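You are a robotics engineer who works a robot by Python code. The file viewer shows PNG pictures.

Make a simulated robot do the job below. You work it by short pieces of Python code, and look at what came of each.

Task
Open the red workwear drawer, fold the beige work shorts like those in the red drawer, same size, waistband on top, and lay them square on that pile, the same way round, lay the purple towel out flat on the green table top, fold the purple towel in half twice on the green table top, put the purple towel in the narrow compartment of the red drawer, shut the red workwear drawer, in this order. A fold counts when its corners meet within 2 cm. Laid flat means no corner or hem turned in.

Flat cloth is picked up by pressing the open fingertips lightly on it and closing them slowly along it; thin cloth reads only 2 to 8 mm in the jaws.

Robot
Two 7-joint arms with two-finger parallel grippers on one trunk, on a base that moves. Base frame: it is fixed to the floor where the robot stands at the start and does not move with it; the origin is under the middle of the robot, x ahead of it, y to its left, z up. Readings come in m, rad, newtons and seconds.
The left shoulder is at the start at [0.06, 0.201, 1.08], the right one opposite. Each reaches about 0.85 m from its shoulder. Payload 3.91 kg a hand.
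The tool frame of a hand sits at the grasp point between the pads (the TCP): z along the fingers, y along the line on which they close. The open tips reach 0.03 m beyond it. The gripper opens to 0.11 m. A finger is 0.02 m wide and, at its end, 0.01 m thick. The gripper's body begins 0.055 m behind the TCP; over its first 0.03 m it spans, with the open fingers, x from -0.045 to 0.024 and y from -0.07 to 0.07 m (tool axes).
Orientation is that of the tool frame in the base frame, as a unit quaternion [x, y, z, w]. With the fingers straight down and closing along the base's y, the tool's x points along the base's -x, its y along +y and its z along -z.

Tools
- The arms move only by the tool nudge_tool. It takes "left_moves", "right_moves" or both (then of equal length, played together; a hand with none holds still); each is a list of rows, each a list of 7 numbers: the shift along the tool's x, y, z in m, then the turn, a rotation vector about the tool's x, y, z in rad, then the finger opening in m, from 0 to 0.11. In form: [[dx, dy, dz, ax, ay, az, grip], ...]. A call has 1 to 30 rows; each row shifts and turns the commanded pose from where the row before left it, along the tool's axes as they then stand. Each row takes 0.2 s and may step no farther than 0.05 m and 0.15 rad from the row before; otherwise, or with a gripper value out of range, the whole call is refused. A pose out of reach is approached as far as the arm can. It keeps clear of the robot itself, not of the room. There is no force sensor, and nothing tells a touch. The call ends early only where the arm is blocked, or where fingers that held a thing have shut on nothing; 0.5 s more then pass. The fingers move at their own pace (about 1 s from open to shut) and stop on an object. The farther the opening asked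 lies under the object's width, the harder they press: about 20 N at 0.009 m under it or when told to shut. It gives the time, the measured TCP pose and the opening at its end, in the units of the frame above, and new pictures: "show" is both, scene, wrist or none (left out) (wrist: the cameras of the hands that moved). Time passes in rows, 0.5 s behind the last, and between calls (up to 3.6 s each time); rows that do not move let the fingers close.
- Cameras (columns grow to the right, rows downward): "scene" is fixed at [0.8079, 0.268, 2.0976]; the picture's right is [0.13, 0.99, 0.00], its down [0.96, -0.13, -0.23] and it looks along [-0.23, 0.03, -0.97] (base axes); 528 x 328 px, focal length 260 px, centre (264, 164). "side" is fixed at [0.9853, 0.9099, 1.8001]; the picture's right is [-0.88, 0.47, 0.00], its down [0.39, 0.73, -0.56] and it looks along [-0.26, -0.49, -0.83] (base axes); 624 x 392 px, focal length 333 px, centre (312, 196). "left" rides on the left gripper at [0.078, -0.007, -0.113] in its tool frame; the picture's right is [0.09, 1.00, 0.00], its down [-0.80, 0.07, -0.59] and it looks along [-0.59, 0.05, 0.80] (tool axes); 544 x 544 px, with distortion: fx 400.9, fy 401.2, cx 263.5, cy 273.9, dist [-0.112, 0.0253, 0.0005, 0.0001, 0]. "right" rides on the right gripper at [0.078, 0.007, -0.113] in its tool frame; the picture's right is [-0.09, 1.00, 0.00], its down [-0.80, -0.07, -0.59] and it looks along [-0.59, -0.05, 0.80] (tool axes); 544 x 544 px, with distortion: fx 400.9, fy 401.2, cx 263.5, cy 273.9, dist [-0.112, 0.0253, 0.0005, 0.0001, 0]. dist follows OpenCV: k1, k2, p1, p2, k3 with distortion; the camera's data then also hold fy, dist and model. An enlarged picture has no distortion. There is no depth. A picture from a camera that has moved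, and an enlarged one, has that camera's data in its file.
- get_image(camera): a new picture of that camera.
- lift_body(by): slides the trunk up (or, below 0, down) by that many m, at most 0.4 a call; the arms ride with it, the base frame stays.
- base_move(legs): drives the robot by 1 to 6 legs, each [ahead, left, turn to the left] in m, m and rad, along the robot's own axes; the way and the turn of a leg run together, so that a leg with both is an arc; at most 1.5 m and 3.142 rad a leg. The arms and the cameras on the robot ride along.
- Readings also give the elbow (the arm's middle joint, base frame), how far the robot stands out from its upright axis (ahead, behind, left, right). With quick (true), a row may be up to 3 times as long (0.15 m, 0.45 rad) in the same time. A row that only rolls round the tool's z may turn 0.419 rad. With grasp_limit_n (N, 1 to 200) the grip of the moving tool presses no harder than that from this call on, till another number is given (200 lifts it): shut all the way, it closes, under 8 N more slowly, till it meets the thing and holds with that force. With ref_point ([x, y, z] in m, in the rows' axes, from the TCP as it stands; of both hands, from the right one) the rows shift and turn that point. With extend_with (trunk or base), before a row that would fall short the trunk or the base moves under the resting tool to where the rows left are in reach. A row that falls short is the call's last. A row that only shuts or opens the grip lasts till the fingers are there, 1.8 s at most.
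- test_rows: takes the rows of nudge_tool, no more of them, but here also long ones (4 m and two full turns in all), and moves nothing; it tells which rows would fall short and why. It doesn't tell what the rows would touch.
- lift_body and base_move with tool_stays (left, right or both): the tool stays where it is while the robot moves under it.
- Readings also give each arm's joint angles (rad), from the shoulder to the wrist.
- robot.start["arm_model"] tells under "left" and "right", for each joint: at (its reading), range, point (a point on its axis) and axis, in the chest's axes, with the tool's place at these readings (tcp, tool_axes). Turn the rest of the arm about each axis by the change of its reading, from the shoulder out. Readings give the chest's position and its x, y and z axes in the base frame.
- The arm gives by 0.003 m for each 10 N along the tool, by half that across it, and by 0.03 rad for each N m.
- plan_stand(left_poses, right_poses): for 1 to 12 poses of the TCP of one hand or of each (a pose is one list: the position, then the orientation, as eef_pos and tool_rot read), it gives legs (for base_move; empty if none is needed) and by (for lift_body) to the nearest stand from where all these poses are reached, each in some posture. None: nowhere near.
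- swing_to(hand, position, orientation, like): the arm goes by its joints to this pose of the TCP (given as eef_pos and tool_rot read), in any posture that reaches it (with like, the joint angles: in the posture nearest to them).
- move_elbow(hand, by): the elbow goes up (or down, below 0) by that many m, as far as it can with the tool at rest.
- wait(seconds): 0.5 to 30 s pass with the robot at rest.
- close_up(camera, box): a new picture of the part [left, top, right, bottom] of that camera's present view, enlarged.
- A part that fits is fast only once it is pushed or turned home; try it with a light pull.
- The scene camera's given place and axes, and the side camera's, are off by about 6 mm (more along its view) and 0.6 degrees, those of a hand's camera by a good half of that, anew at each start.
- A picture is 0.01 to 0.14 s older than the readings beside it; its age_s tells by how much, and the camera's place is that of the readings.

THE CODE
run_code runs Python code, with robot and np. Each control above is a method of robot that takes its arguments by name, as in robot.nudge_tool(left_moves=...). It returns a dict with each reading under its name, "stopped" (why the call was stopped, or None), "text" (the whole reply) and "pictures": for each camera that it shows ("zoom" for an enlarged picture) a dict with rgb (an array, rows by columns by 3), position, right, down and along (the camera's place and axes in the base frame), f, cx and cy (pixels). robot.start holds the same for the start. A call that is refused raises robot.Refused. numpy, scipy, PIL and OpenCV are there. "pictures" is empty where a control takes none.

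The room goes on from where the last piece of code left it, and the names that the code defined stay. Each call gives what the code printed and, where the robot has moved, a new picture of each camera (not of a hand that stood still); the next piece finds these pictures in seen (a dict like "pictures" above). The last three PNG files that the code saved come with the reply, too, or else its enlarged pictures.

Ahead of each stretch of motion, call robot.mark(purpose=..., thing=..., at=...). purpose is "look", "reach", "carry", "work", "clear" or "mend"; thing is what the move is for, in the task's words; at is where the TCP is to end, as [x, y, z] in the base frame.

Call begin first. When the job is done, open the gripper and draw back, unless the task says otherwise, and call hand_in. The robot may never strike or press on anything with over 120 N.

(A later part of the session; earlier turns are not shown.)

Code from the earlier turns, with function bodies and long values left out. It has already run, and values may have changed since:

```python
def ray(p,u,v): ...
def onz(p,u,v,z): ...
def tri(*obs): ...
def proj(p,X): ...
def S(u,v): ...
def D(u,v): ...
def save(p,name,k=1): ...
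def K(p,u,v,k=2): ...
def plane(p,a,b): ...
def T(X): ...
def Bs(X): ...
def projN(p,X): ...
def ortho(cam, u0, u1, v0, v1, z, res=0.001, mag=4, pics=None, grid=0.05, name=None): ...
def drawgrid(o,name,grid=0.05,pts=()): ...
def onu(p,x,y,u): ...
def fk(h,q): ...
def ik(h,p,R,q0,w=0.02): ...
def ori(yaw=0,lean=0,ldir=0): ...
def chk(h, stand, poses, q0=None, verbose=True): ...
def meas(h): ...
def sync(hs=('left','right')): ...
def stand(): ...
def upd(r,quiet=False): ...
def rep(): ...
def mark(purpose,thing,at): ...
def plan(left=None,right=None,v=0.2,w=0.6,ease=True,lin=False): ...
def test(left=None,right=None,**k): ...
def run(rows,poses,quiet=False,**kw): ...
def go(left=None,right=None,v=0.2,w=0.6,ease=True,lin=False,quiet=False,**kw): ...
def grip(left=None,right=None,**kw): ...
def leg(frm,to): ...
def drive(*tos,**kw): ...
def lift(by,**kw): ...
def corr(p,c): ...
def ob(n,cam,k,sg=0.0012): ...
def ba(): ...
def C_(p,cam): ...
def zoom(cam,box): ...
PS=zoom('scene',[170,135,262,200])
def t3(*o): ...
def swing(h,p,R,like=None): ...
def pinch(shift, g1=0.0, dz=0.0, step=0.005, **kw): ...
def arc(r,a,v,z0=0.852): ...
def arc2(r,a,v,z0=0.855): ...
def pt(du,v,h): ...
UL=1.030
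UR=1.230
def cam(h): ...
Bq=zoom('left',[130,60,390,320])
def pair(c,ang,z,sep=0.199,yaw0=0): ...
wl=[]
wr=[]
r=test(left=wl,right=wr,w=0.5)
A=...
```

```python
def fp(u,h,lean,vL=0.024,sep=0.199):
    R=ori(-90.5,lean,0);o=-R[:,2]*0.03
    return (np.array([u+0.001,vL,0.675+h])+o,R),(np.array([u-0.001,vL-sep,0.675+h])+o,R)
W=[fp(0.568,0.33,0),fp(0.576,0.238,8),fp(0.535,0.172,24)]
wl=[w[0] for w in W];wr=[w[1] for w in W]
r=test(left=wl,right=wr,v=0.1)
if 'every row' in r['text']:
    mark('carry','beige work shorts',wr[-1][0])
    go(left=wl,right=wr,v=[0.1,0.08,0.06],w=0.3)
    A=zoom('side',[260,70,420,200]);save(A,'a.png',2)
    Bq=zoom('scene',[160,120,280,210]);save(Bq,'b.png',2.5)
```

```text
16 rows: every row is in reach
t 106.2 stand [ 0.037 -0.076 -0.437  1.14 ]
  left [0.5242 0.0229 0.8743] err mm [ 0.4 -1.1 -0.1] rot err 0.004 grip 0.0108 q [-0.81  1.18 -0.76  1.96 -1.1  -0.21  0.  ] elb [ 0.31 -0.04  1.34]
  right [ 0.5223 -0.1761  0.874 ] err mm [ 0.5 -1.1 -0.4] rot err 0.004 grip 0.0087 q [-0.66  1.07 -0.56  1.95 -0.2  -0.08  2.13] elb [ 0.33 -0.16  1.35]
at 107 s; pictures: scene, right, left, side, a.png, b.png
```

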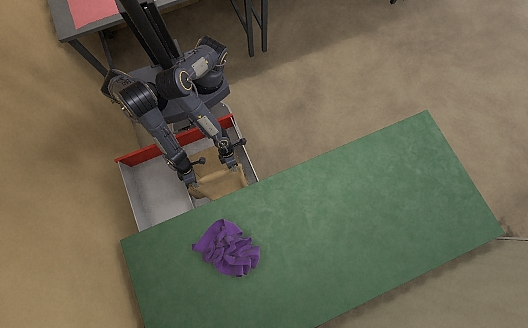

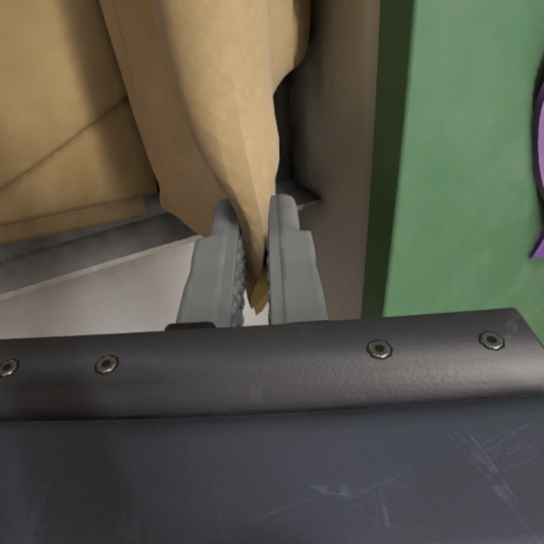

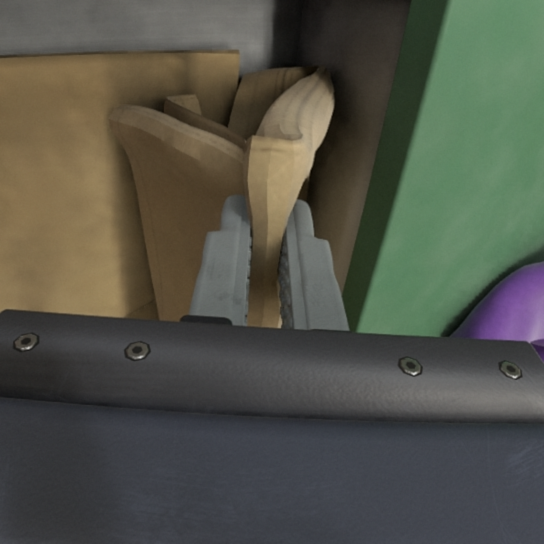

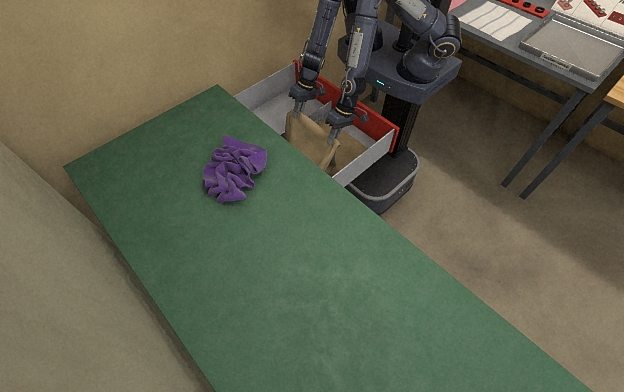

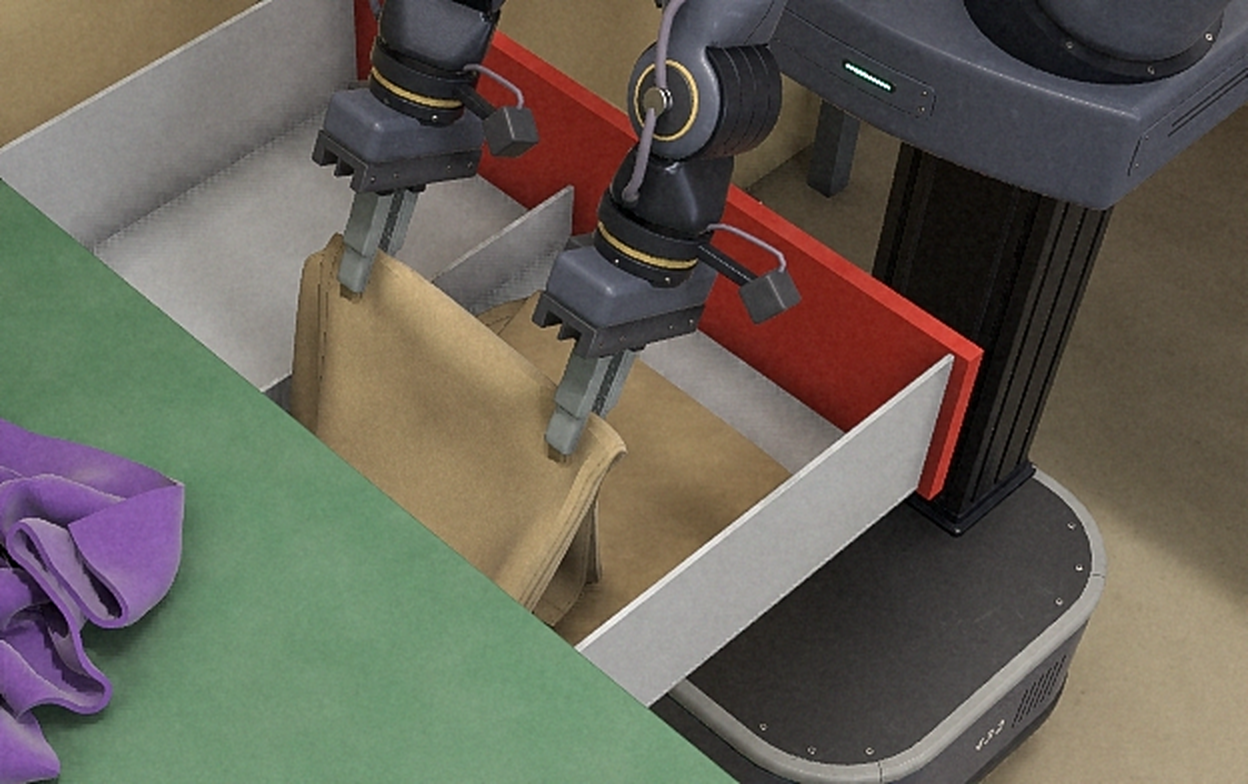

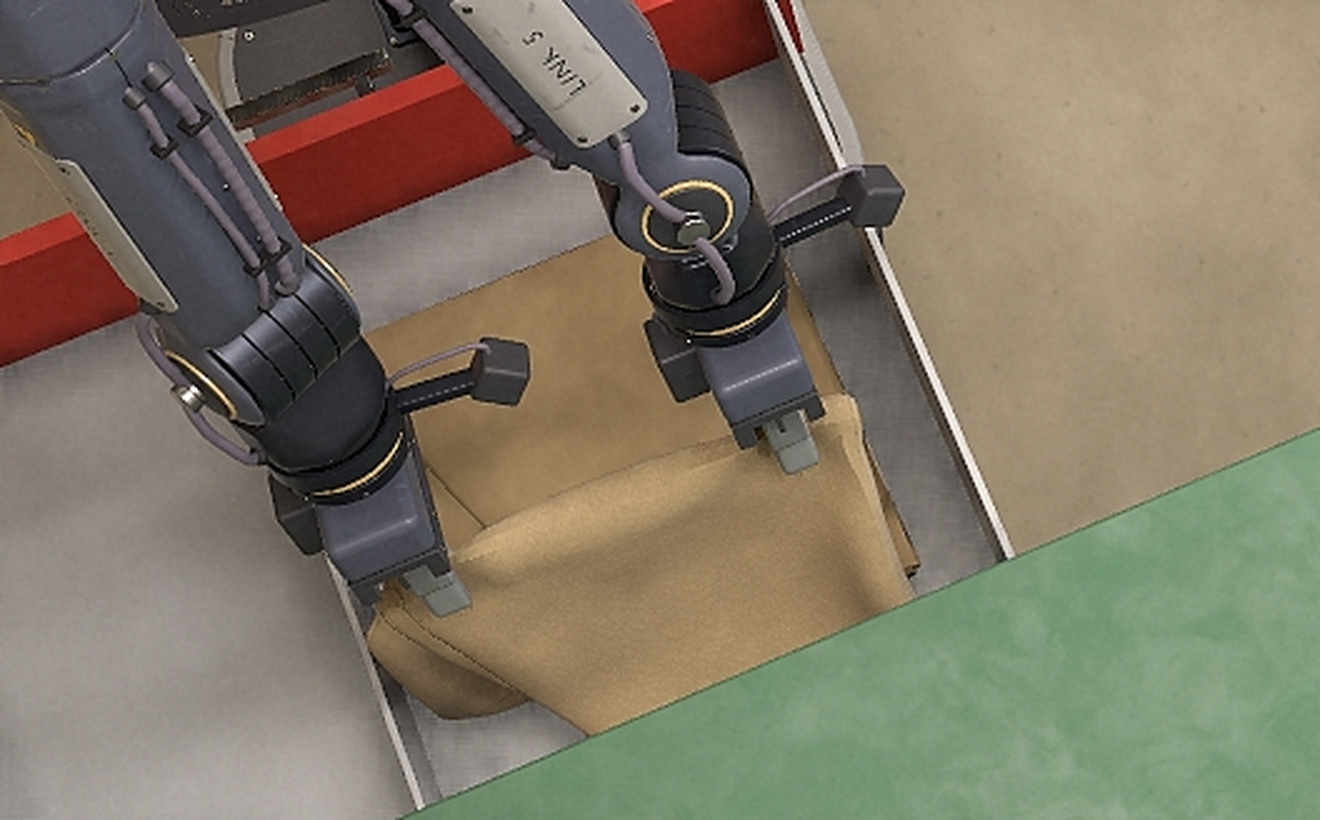

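```python
rr=cam('right');ll=cam('left')
for n,p,q in[('outer leg L',ll,(112,118)),('outer leg mid',ll,(157,310)),('inner leg L',ll,(167,98)),('waist',ll,(325,70)),('waist2',ll,(243,76)),('pile corner',ll,(238,52)),('hem R',rr,(161,207)),('hem mid',rr,(100,0))]:
    print(n,T(onz(p,*q,0.675)),T(onz(p,*q,0.69)))
print(t3(K(A,598,580),(ll,112,118)))
W=[fp(0.51,0.155,24),fp(0.44,0.09,20),fp(0.385,0.045,12)]
wl=[w[0] for w in W];wr=[w[1] for w in W]
r=test(left=wl,right=wr,v=0.06)
Z=zoom('left',[70,20,370,320]);save(Z,'a.png',2)
```

```text
outer leg L [0.494  0.0196 0.675 ] [0.4928 0.0237 0.69  ]
outer leg mid [ 0.5115 -0.1651  0.675 ] [ 0.5094 -0.1518  0.69  ]
inner leg L [0.5338 0.0313 0.675 ] [0.5306 0.0348 0.69  ]
waist [0.6636 0.0502 0.675 ] [0.6539 0.0528 0.69  ]
waist2 [0.592  0.0454 0.675 ] [0.5858 0.0482 0.69  ]
pile corner [0.5872 0.0622 0.675 ] [0.5813 0.0641 0.69  ]
hem R [ 0.5162 -0.2384  0.675 ] [ 0.5147 -0.2315  0.69  ]
hem mid [ 0.511  -0.0897  0.675 ] [ 0.5097 -0.09    0.69  ]
(array([0.4936, 0.0207, 0.6717]), [0.002, 0.002])
18 rows: every row is in reach
at 107 s; pictures: scene, side, a.png
```

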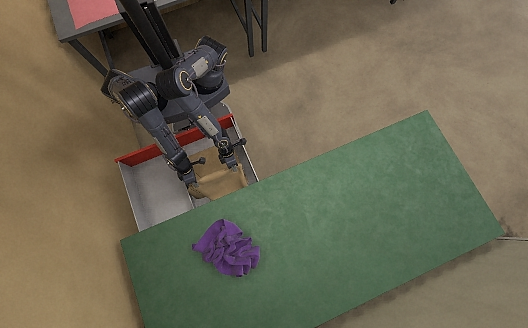

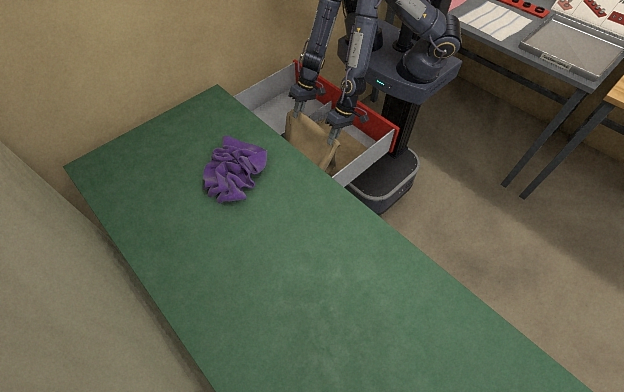

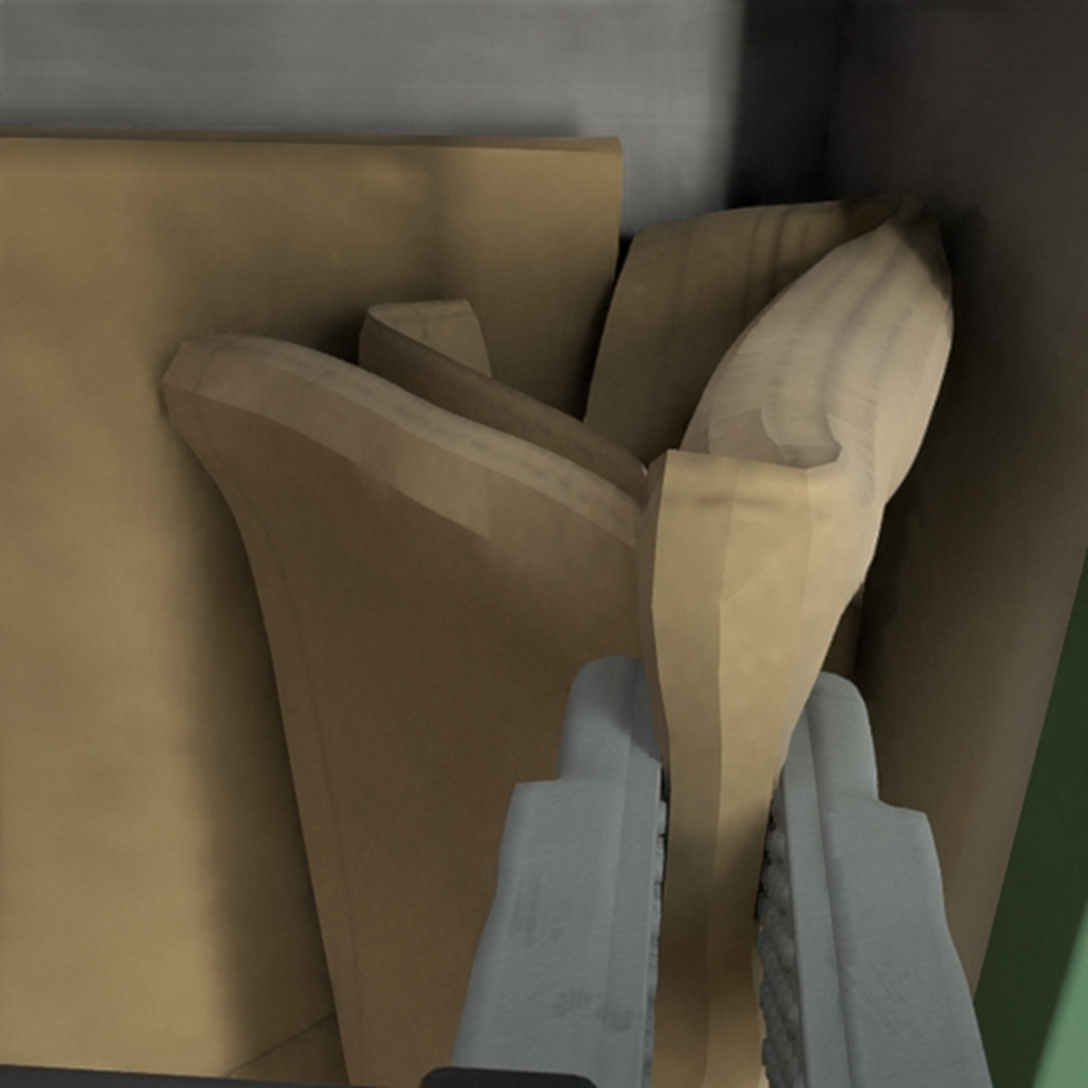

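```python
W=[fp(0.497,0.171,23),fp(0.468,0.156,22),fp(0.42,0.103,18),fp(0.38,0.052,11)]
wl=[w[0] for w in W];wr=[w[1] for w in W]
r=test(left=wl,right=wr,v=0.06)
if 'every row' in r['text']:
    mark('carry','beige work shorts',wr[-1][0])
    go(left=wl,right=wr,v=0.06,w=0.3)
    A=zoom('side',[260,70,420,200]);save(A,'a.png',2)
    Bq=zoom('scene',[160,120,280,210]);save(Bq,'b.png',2.5)
```

```text
19 rows: every row is in reach
t 112.2 stand [ 0.037 -0.076 -0.437  1.14 ]
  left [0.3749 0.023  0.7564] err mm [-0.3 -1.  -0. ] rot err 0.006 grip 0.0108 q [-0.49  1.34 -0.31  2.13  0.26 -0.38 -1.43] elb [0.39 0.01 1.26]
  right [ 0.3731 -0.1763  0.7568] err mm [-0.1 -1.3  0.4] rot err 0.005 grip 0.0087 q [-0.65  1.4  -0.46  2.13 -0.15 -0.35  2.24] elb [ 0.36 -0.11  1.26]
at 112 s; pictures: scene, right, left, side, a.png, b.png
```

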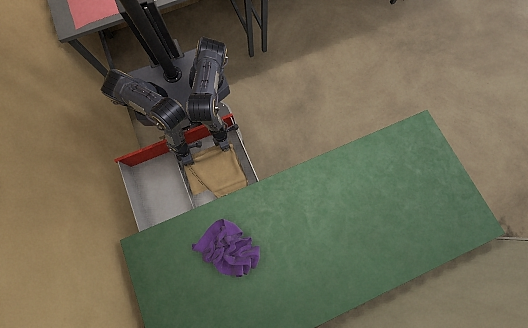

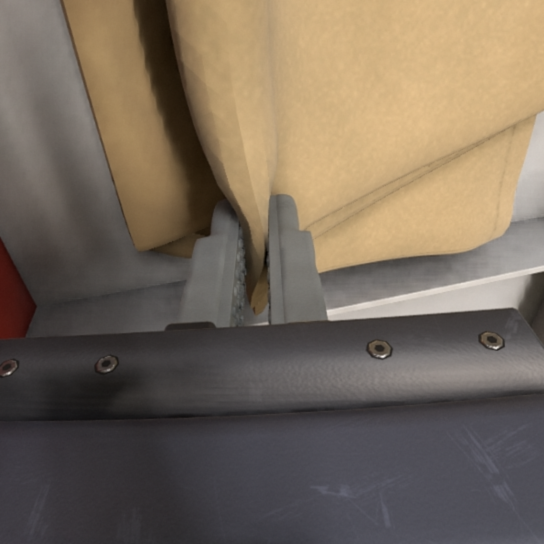

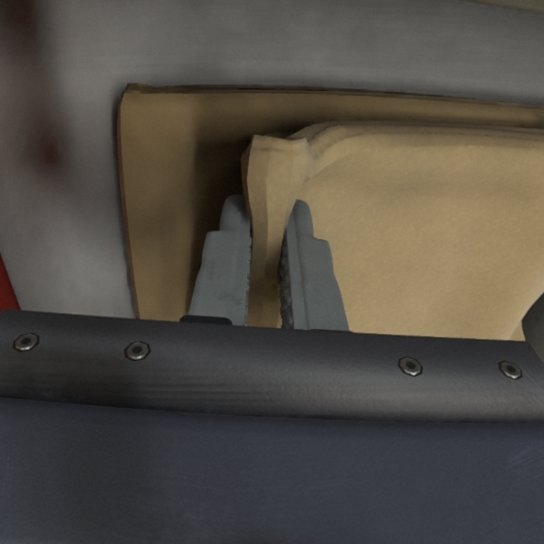

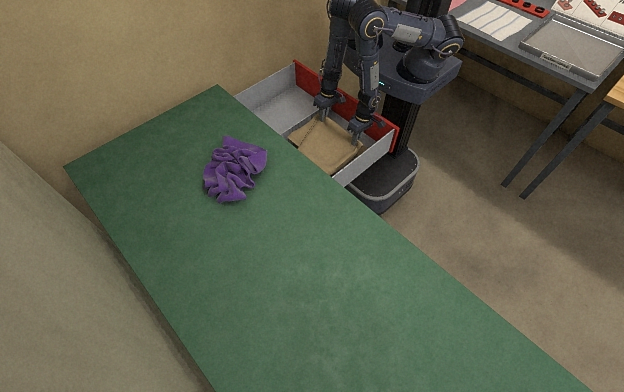

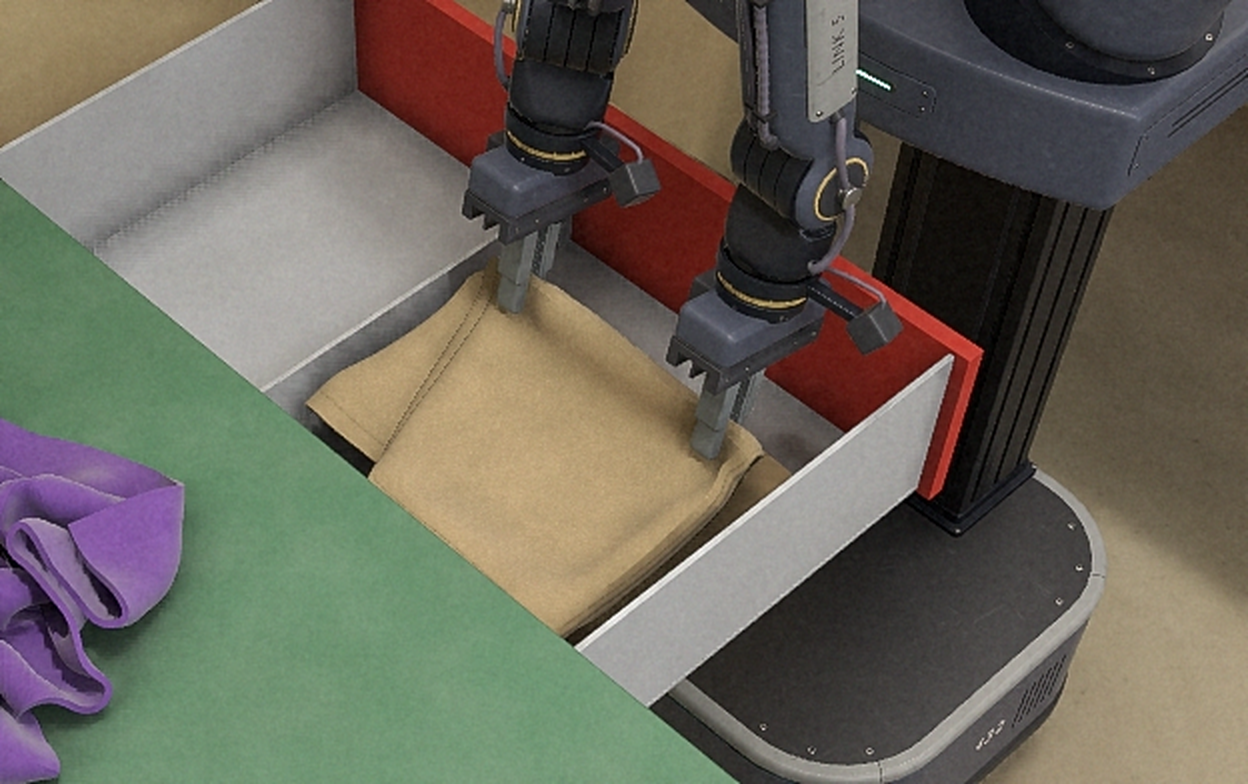

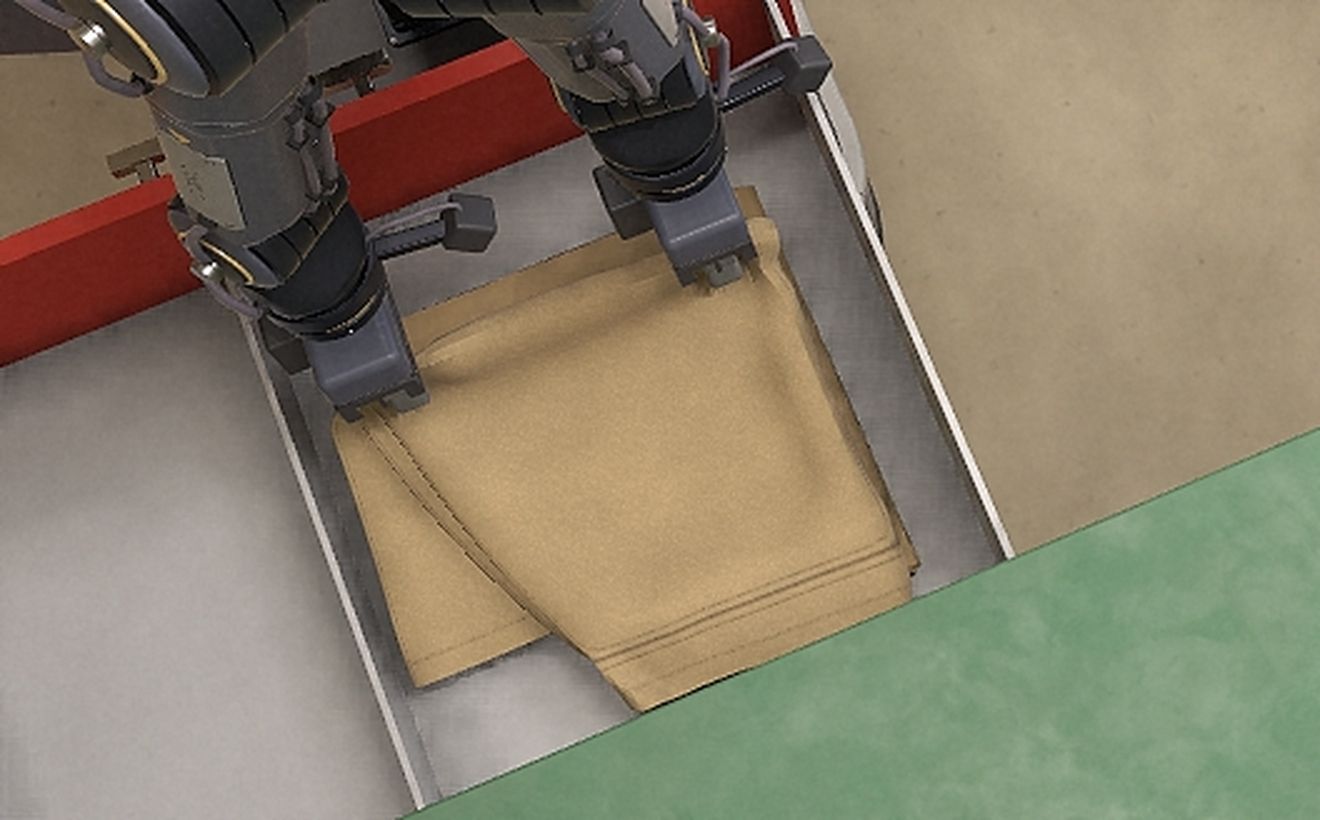

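```python
PILE=[(0.318,-0.2105),(0.3236,0.0598),(0.590,0.063),(0.5874,-0.1305),(0.516,-0.226),(0.503,-0.2436)]
OP=ortho('scene',0.22,0.68,-0.30,0.14,0.675,res=0.0006,pics=[PS]);drawgrid(OP,'a.png',0.05,PILE)
O=ortho('scene',0.22,0.68,-0.30,0.14,0.69,res=0.0006,mag=5);drawgrid(O,'b.png',0.05,PILE)
```

```text
at 112 s; pictures: a.png, b.png
```

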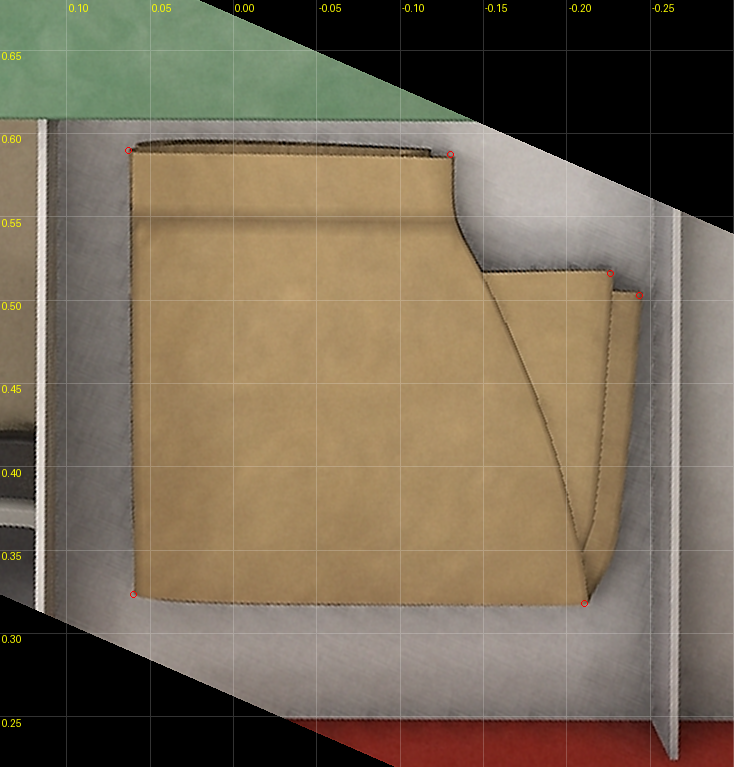

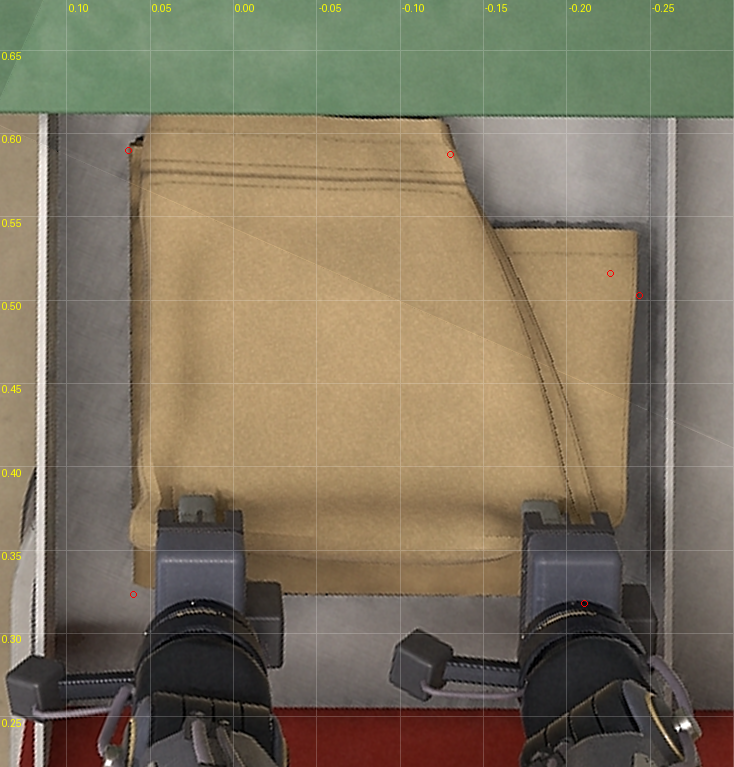

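```python
W=[fp(0.347,0.024,7,vL=0.026)]
wl=[w[0] for w in W];wr=[w[1] for w in W]
r=test(left=wl,right=wr,v=0.04)
if 'every row' in r['text']:
    mark('carry','beige work shorts',wr[-1][0])
    go(left=wl,right=wr,v=0.04,w=0.3)
    O=ortho('scene',0.22,0.68,-0.30,0.14,0.69,res=0.0006,mag=5);drawgrid(O,'b.png',0.05,PILE)
```

```text
8 rows: every row is in reach
t 114.3 stand [ 0.037 -0.076 -0.437  1.14 ]
  left [0.3444 0.0256 0.7291] err mm [ 0.  -0.4  0.3] rot err 0.007 grip 0.0108 q [-0.43  1.43 -0.27  2.12  0.27 -0.41 -1.46] elb [0.4  0.01 1.23]
  right [ 0.342  -0.1741  0.729 ] err mm [-0.3 -1.1  0.2] rot err 0.008 grip 0.009 q [-0.62  1.49 -0.41  2.12 -0.13 -0.39  2.23] elb [ 0.37 -0.1   1.23]
at 115 s; pictures: scene, right, left, side, b.png
```

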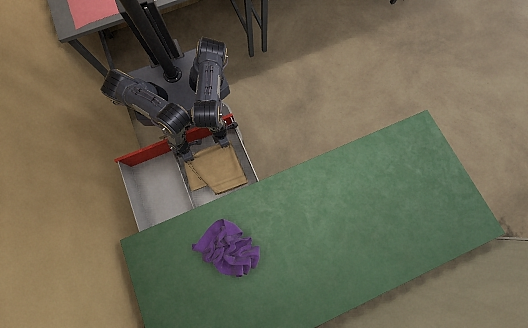

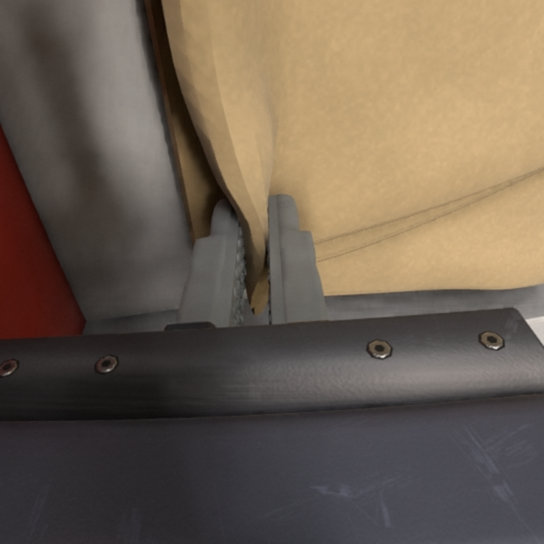

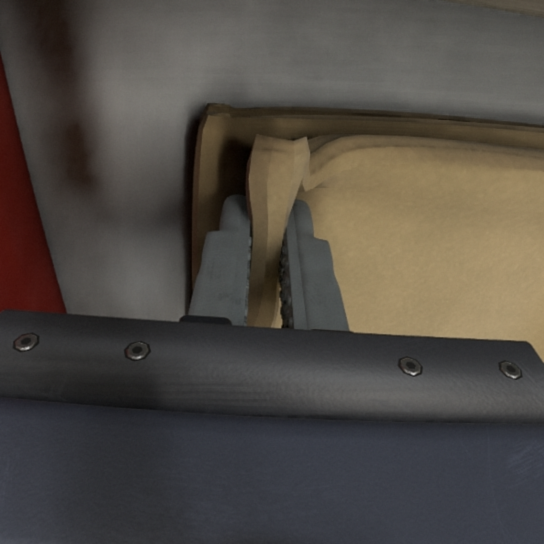

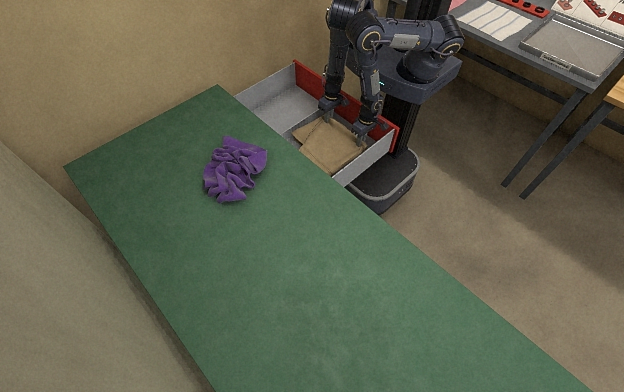

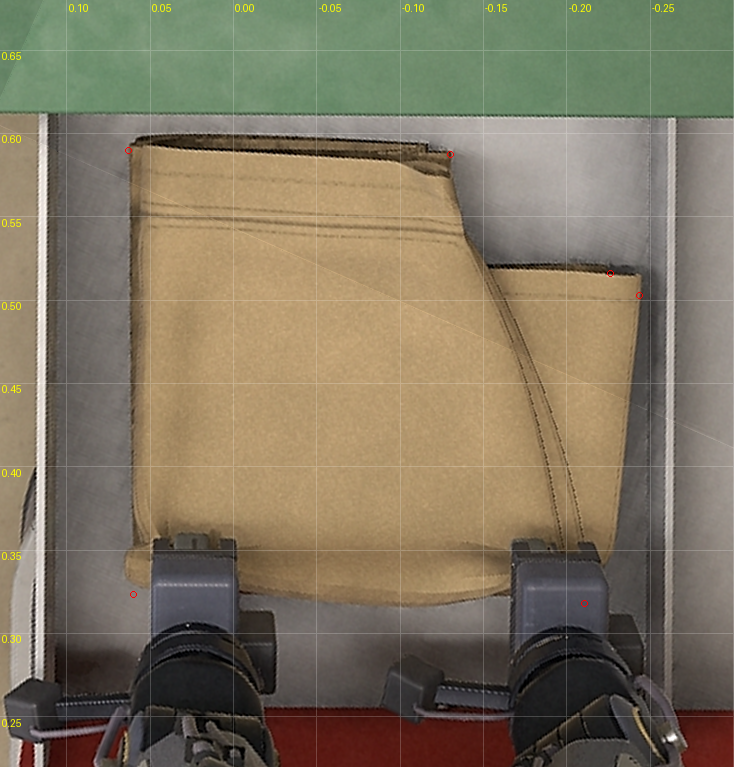

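```python
a,b=fp(0.339,0.028,3,vL=0.026)
mark('clear','beige work shorts',b[0])
go(left=[(*a,0.055)],right=[(*b,0.055)],v=0.012,w=0.3)
A=zoom('right',[110,40,390,320]);Bq=zoom('left',[130,40,410,320]);save(np.hstack([A['rgb'],Bq['rgb']]),'a.png',1.4)
```

```text
t 116.1 stand [ 0.037 -0.076 -0.437  1.14 ]
  left [0.3382 0.0251 0.7329] err mm [-0.2 -0.9 -0.1] rot err 0.003 grip 0.0552 q [-0.43  1.4  -0.27  2.11  0.27 -0.3  -1.46] elb [0.4  0.01 1.24]
  right [ 0.3356 -0.1743  0.733 ] err mm [-0.9 -1.3  0. ] rot err 0.003 grip 0.0546 q [-0.57  1.45 -0.38  2.11 -0.17 -0.29  2.22] elb [ 0.38 -0.12  1.24]
at 116 s; pictures: scene, right, left, side, a.png
```

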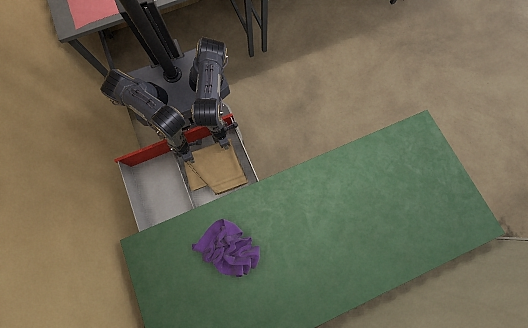

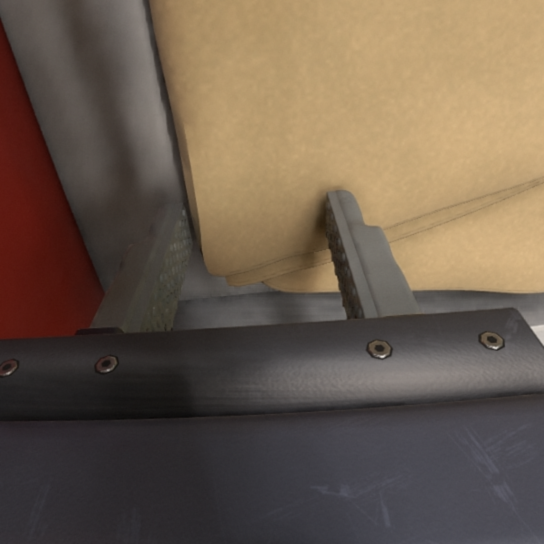

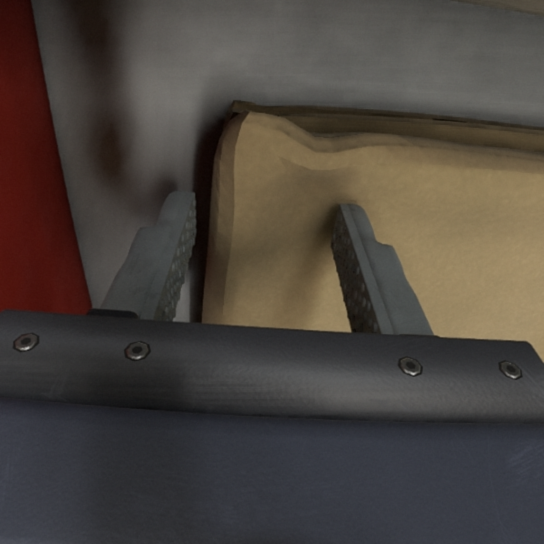

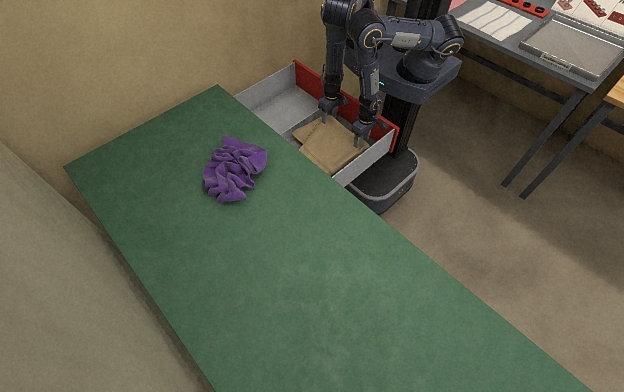

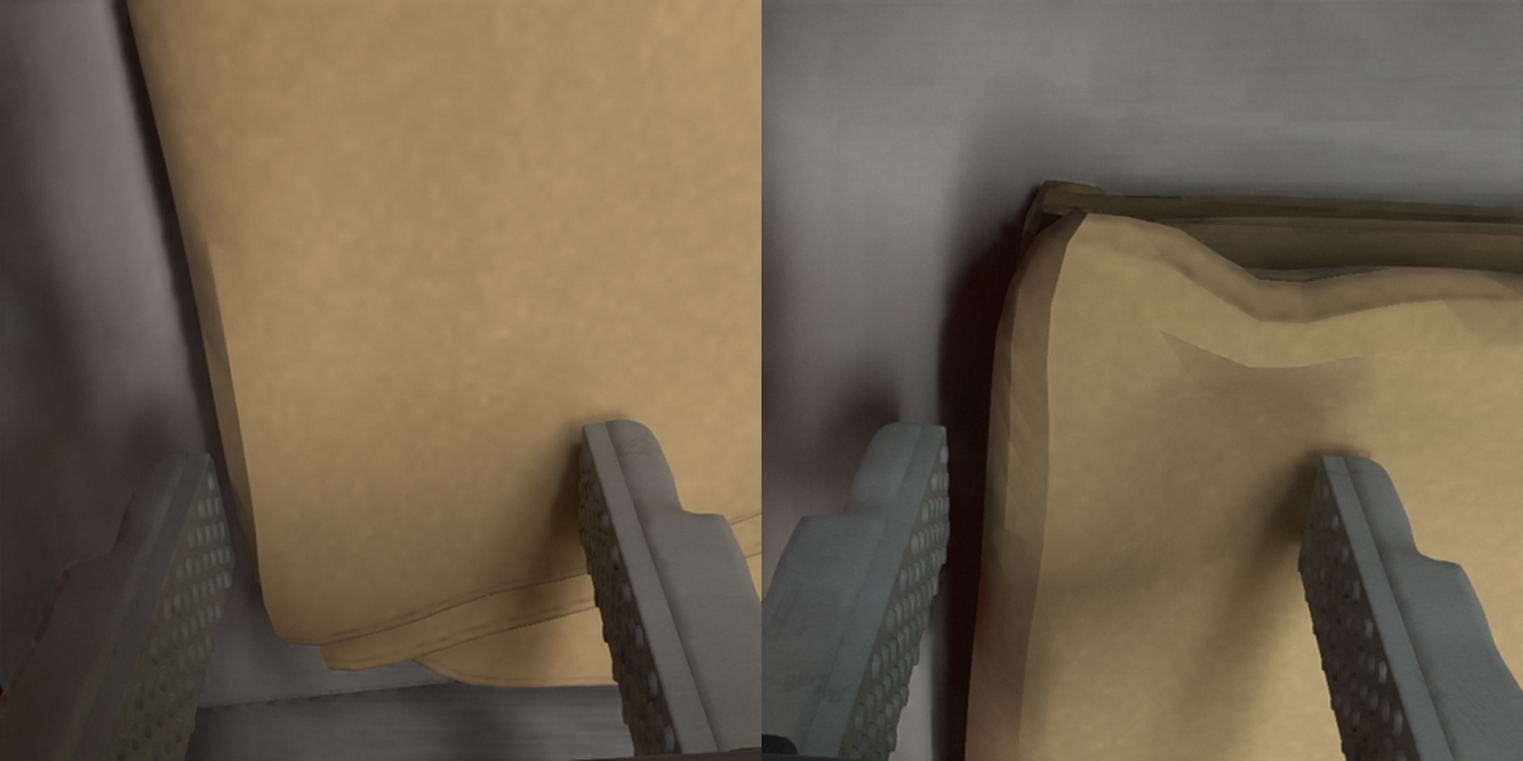

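```python
TS=zoom('scene',[182,215,270,281]);TD=zoom('side',[185,130,289,208]);save(TS,'a.png',3);save(TD,'b.png',2.5)
O=ortho('scene',0.70,1.05,-0.34,0.02,0.835,res=0.00033,mag=6,name='c.png',grid=0.05)
```

```text
at 116 s; pictures: a.png, b.png, c.png
```

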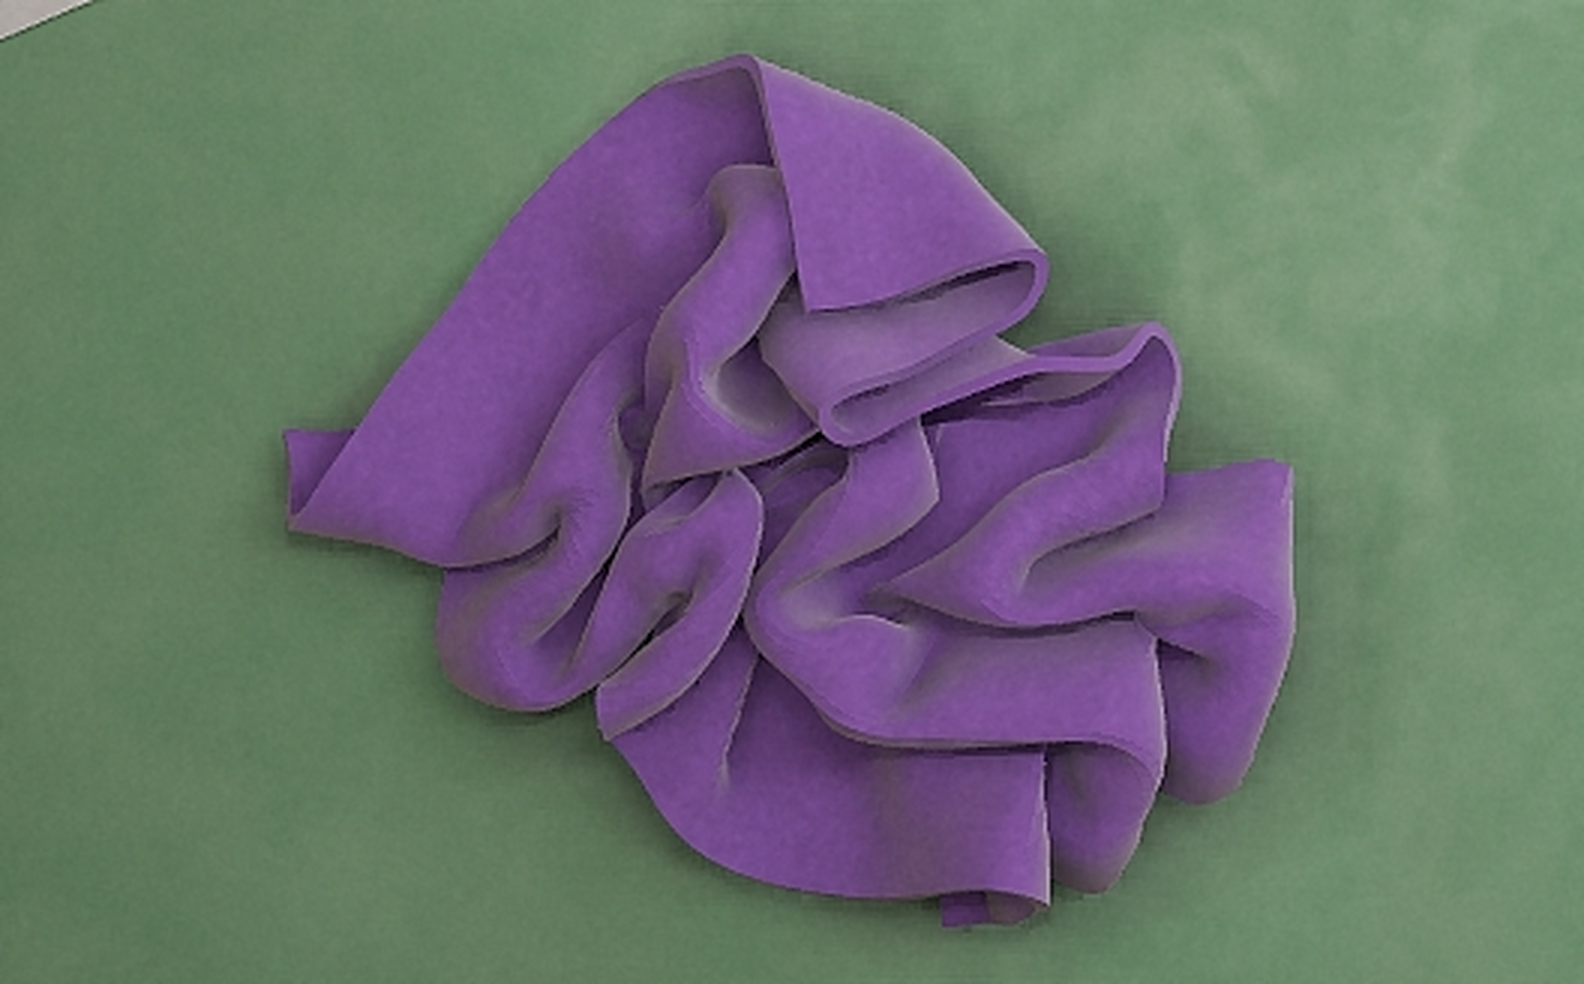

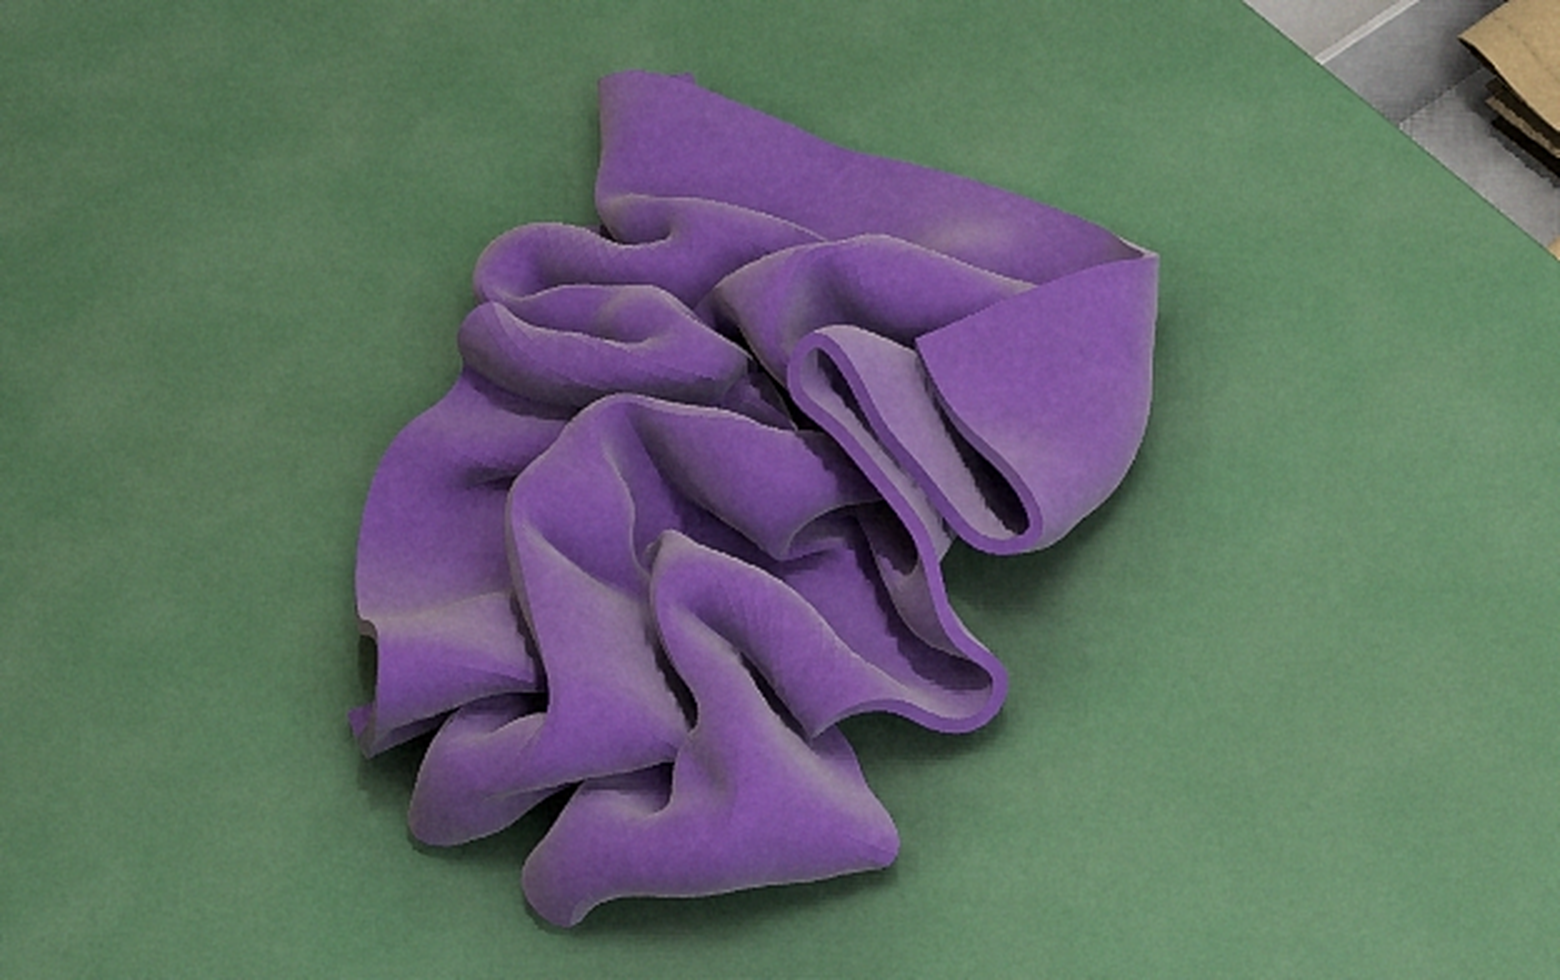

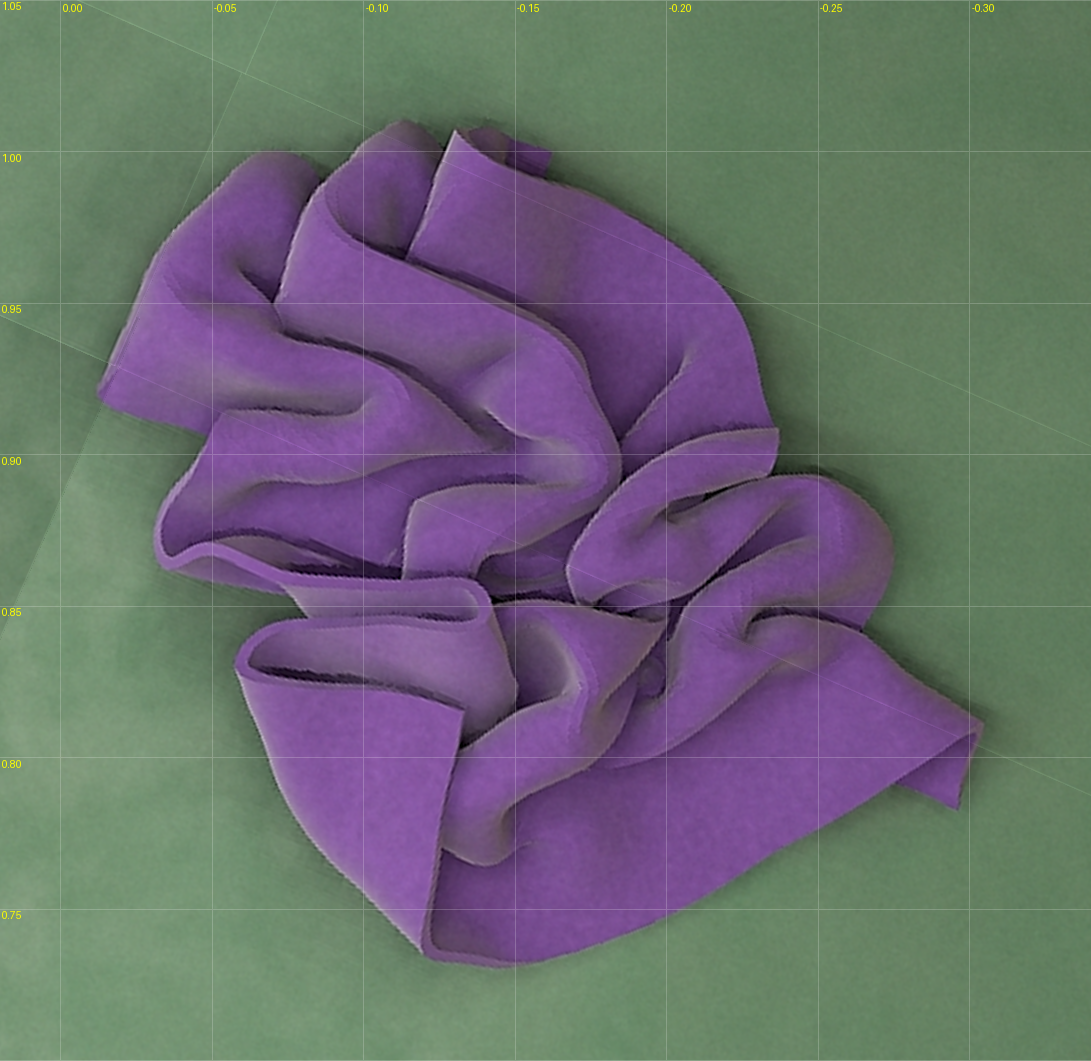

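```python
TP={}
for n,a,b in[('A',(806,309),(917,340)),('P1',(752,58),(1155,255)),('P2',(1045,272),(1005,552)),('S2',(830,432),(806,342)),('S3',(1160,328),(985,725)),('B',(284,431),(692,75)),('Bf',(290,527),(603,80)),('C',(943,925),(349,712)),('Cf',(1048,905),(372,755)),('E',(1290,465),(897,858))]:
    TP[n],e=t3(K(TS,*a,3),K(TD,*b,2.5));print(n,TP[n],e)
def epi(p,q,k,p2,k2,zs=(0.82,0.84,0.86,0.88,0.9)):
    return [(z,tuple(np.round(proj(p2,onz(*K(p,*q,k),z))*k2).astype(int))) for z in zs]
for q in[(900,295),(960,272),(785,200),(900,117),(970,185),(560,168),(420,345),(745,167),(680,300)]: print(q,epi(TS,q,3,TD,2.5))
```

```text
A [ 0.8156 -0.1283  0.8662] [0.0003, 0.0003]
P1 [ 0.7372 -0.1176  0.8506] [0.0003, 0.0003]
P2 [ 0.8372 -0.0595  0.8499] [0.0024, 0.0024]
S2 [ 0.8506 -0.1306  0.8914] [0.0021, 0.0021]
S3 [ 0.8681 -0.0353  0.8196] [0.0032, 0.0032]
B [ 0.7826 -0.2983  0.8247] [0.0003, 0.0003]
Bf [ 0.8107 -0.3022  0.8397] [0.0007, 0.0007]
C [ 1.0007 -0.1633  0.8243] [0.0001, 0.0001]
Cf [ 1.0072 -0.1296  0.8446] [0.0013, 0.0013]
E [ 0.9198 -0.0121  0.829 ] [0.0, 0.0]
(900, 295) [(0.82, (np.int64(968), np.int64(495))), (0.84, (np.int64(962), np.int64(458))), (0.86, (np.int64(955), np.int64(420))), (0.88, (np.int64(948), np.int64(380))), (0.9, (np.int64(941), np.int64(340)))]
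(960, 272) [(0.82, (np.int64(1008), np.int64(536))), (0.84, (np.int64(1001), np.int64(499))), (0.86, (np.int64(994), np.int64(460))), (0.88, (np.int64(987), np.int64(420))), (0.9, (np.int64(980), np.int64(379)))]
(785, 200) [(0.82, (np.int64(1032), np.int64(377))), (0.84, (np.int64(1025), np.int64(341))), (0.86, (np.int64(1018), np.int64(303))), (0.88, (np.int64(1011), np.int64(265))), (0.9, (np.int64(1004), np.int64(225)))]
(900, 117) [(0.82, (np.int64(1147), np.int64(442))), (0.84, (np.int64(1140), np.int64(405))), (0.86, (np.int64(1133), np.int64(367))), (0.88, (np.int64(1126), np.int64(328))), (0.9, (np.int64(1118), np.int64(288)))]
(970, 185) [(0.82, (np.int64(1098), np.int64(518))), (0.84, (np.int64(1092), np.int64(481))), (0.86, (np.int64(1085), np.int64(442))), (0.88, (np.int64(1077), np.int64(402))), (0.9, (np.int64(1070), np.int64(361)))]
(560, 168) [(0.82, (np.int64(1003), np.int64(201))), (0.84, (np.int64(996), np.int64(166))), (0.86, (np.int64(990), np.int64(130))), (0.88, (np.int64(983), np.int64(92))), (0.9, (np.int64(976), np.int64(54)))]
(420, 345) [(0.82, (np.int64(801), np.int64(152))), (0.84, (np.int64(795), np.int64(117))), (0.86, (np.int64(788), np.int64(82))), (0.88, (np.int64(782), np.int64(45))), (0.9, (np.int64(775), np.int64(7)))]
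(745, 167) [(0.82, (np.int64(1053), np.int64(337))), (0.84, (np.int64(1047), np.int64(301))), (0.86, (np.int64(1040), np.int64(264))), (0.88, (np.int64(1033), np.int64(226))), (0.9, (np.int64(1026), np.int64(186)))]
(680, 300) [(0.82, (np.int64(906), np.int64(327))), (0.84, (np.int64(900), np.int64(291))), (0.86, (np.int64(893), np.int64(254))), (0.88, (np.int64(887), np.int64(216))), (0.9, (np.int64(880), np.int64(177)))]
at 116 s; pictures: none, as the robot has not moved
```

```python
wl=[([0.345,0.026,0.80],ori(-90.5,2,0),0.055),([0.39,0.05,0.93],ori(-80),0.05),([0.47,0.10,1.03],ori(-55),0.04)]
wr=[([0.343,-0.174,0.80],ori(-90.5,2,0),0.055),([0.37,-0.23,0.93],ori(-80),0.055),([0.40,-0.36,1.05],ori(-55),0.055)]
r=test(left=wl,right=wr)
if 'every row' in r['text']:
    mark('clear','beige work shorts',wl[-1][0])
    go(left=wl,right=wr)
    O=ortho('scene',0.22,0.68,-0.30,0.14,0.695,res=0.0006,mag=5);drawgrid(O,'b.png',0.05,PILE)
    A=zoom('side',[280,100,392,180]);save(A,'a.png',2)
```

```text
12 rows: every row is in reach
t 119.1 stand [ 0.037 -0.076 -0.437  1.14 ]
  left [0.4696 0.0989 1.0304] err mm [-0.4 -1.1  0.4] rot err 0.008 grip 0.0402 q [-0.86  0.68 -0.97  1.88  0.27  0.85 -1.12] elb [0.24 0.06 1.44]
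  right [ 0.3995 -0.3617  1.0504] err mm [-0.5 -1.7  0.4] rot err 0.003 grip 0.0546 q [-0.11  0.2  -0.26  2.05 -0.39  0.88  1.06] elb [ 0.16 -0.38  1.45]
at 119 s; pictures: scene, right, left, side, b.png, a.png
```

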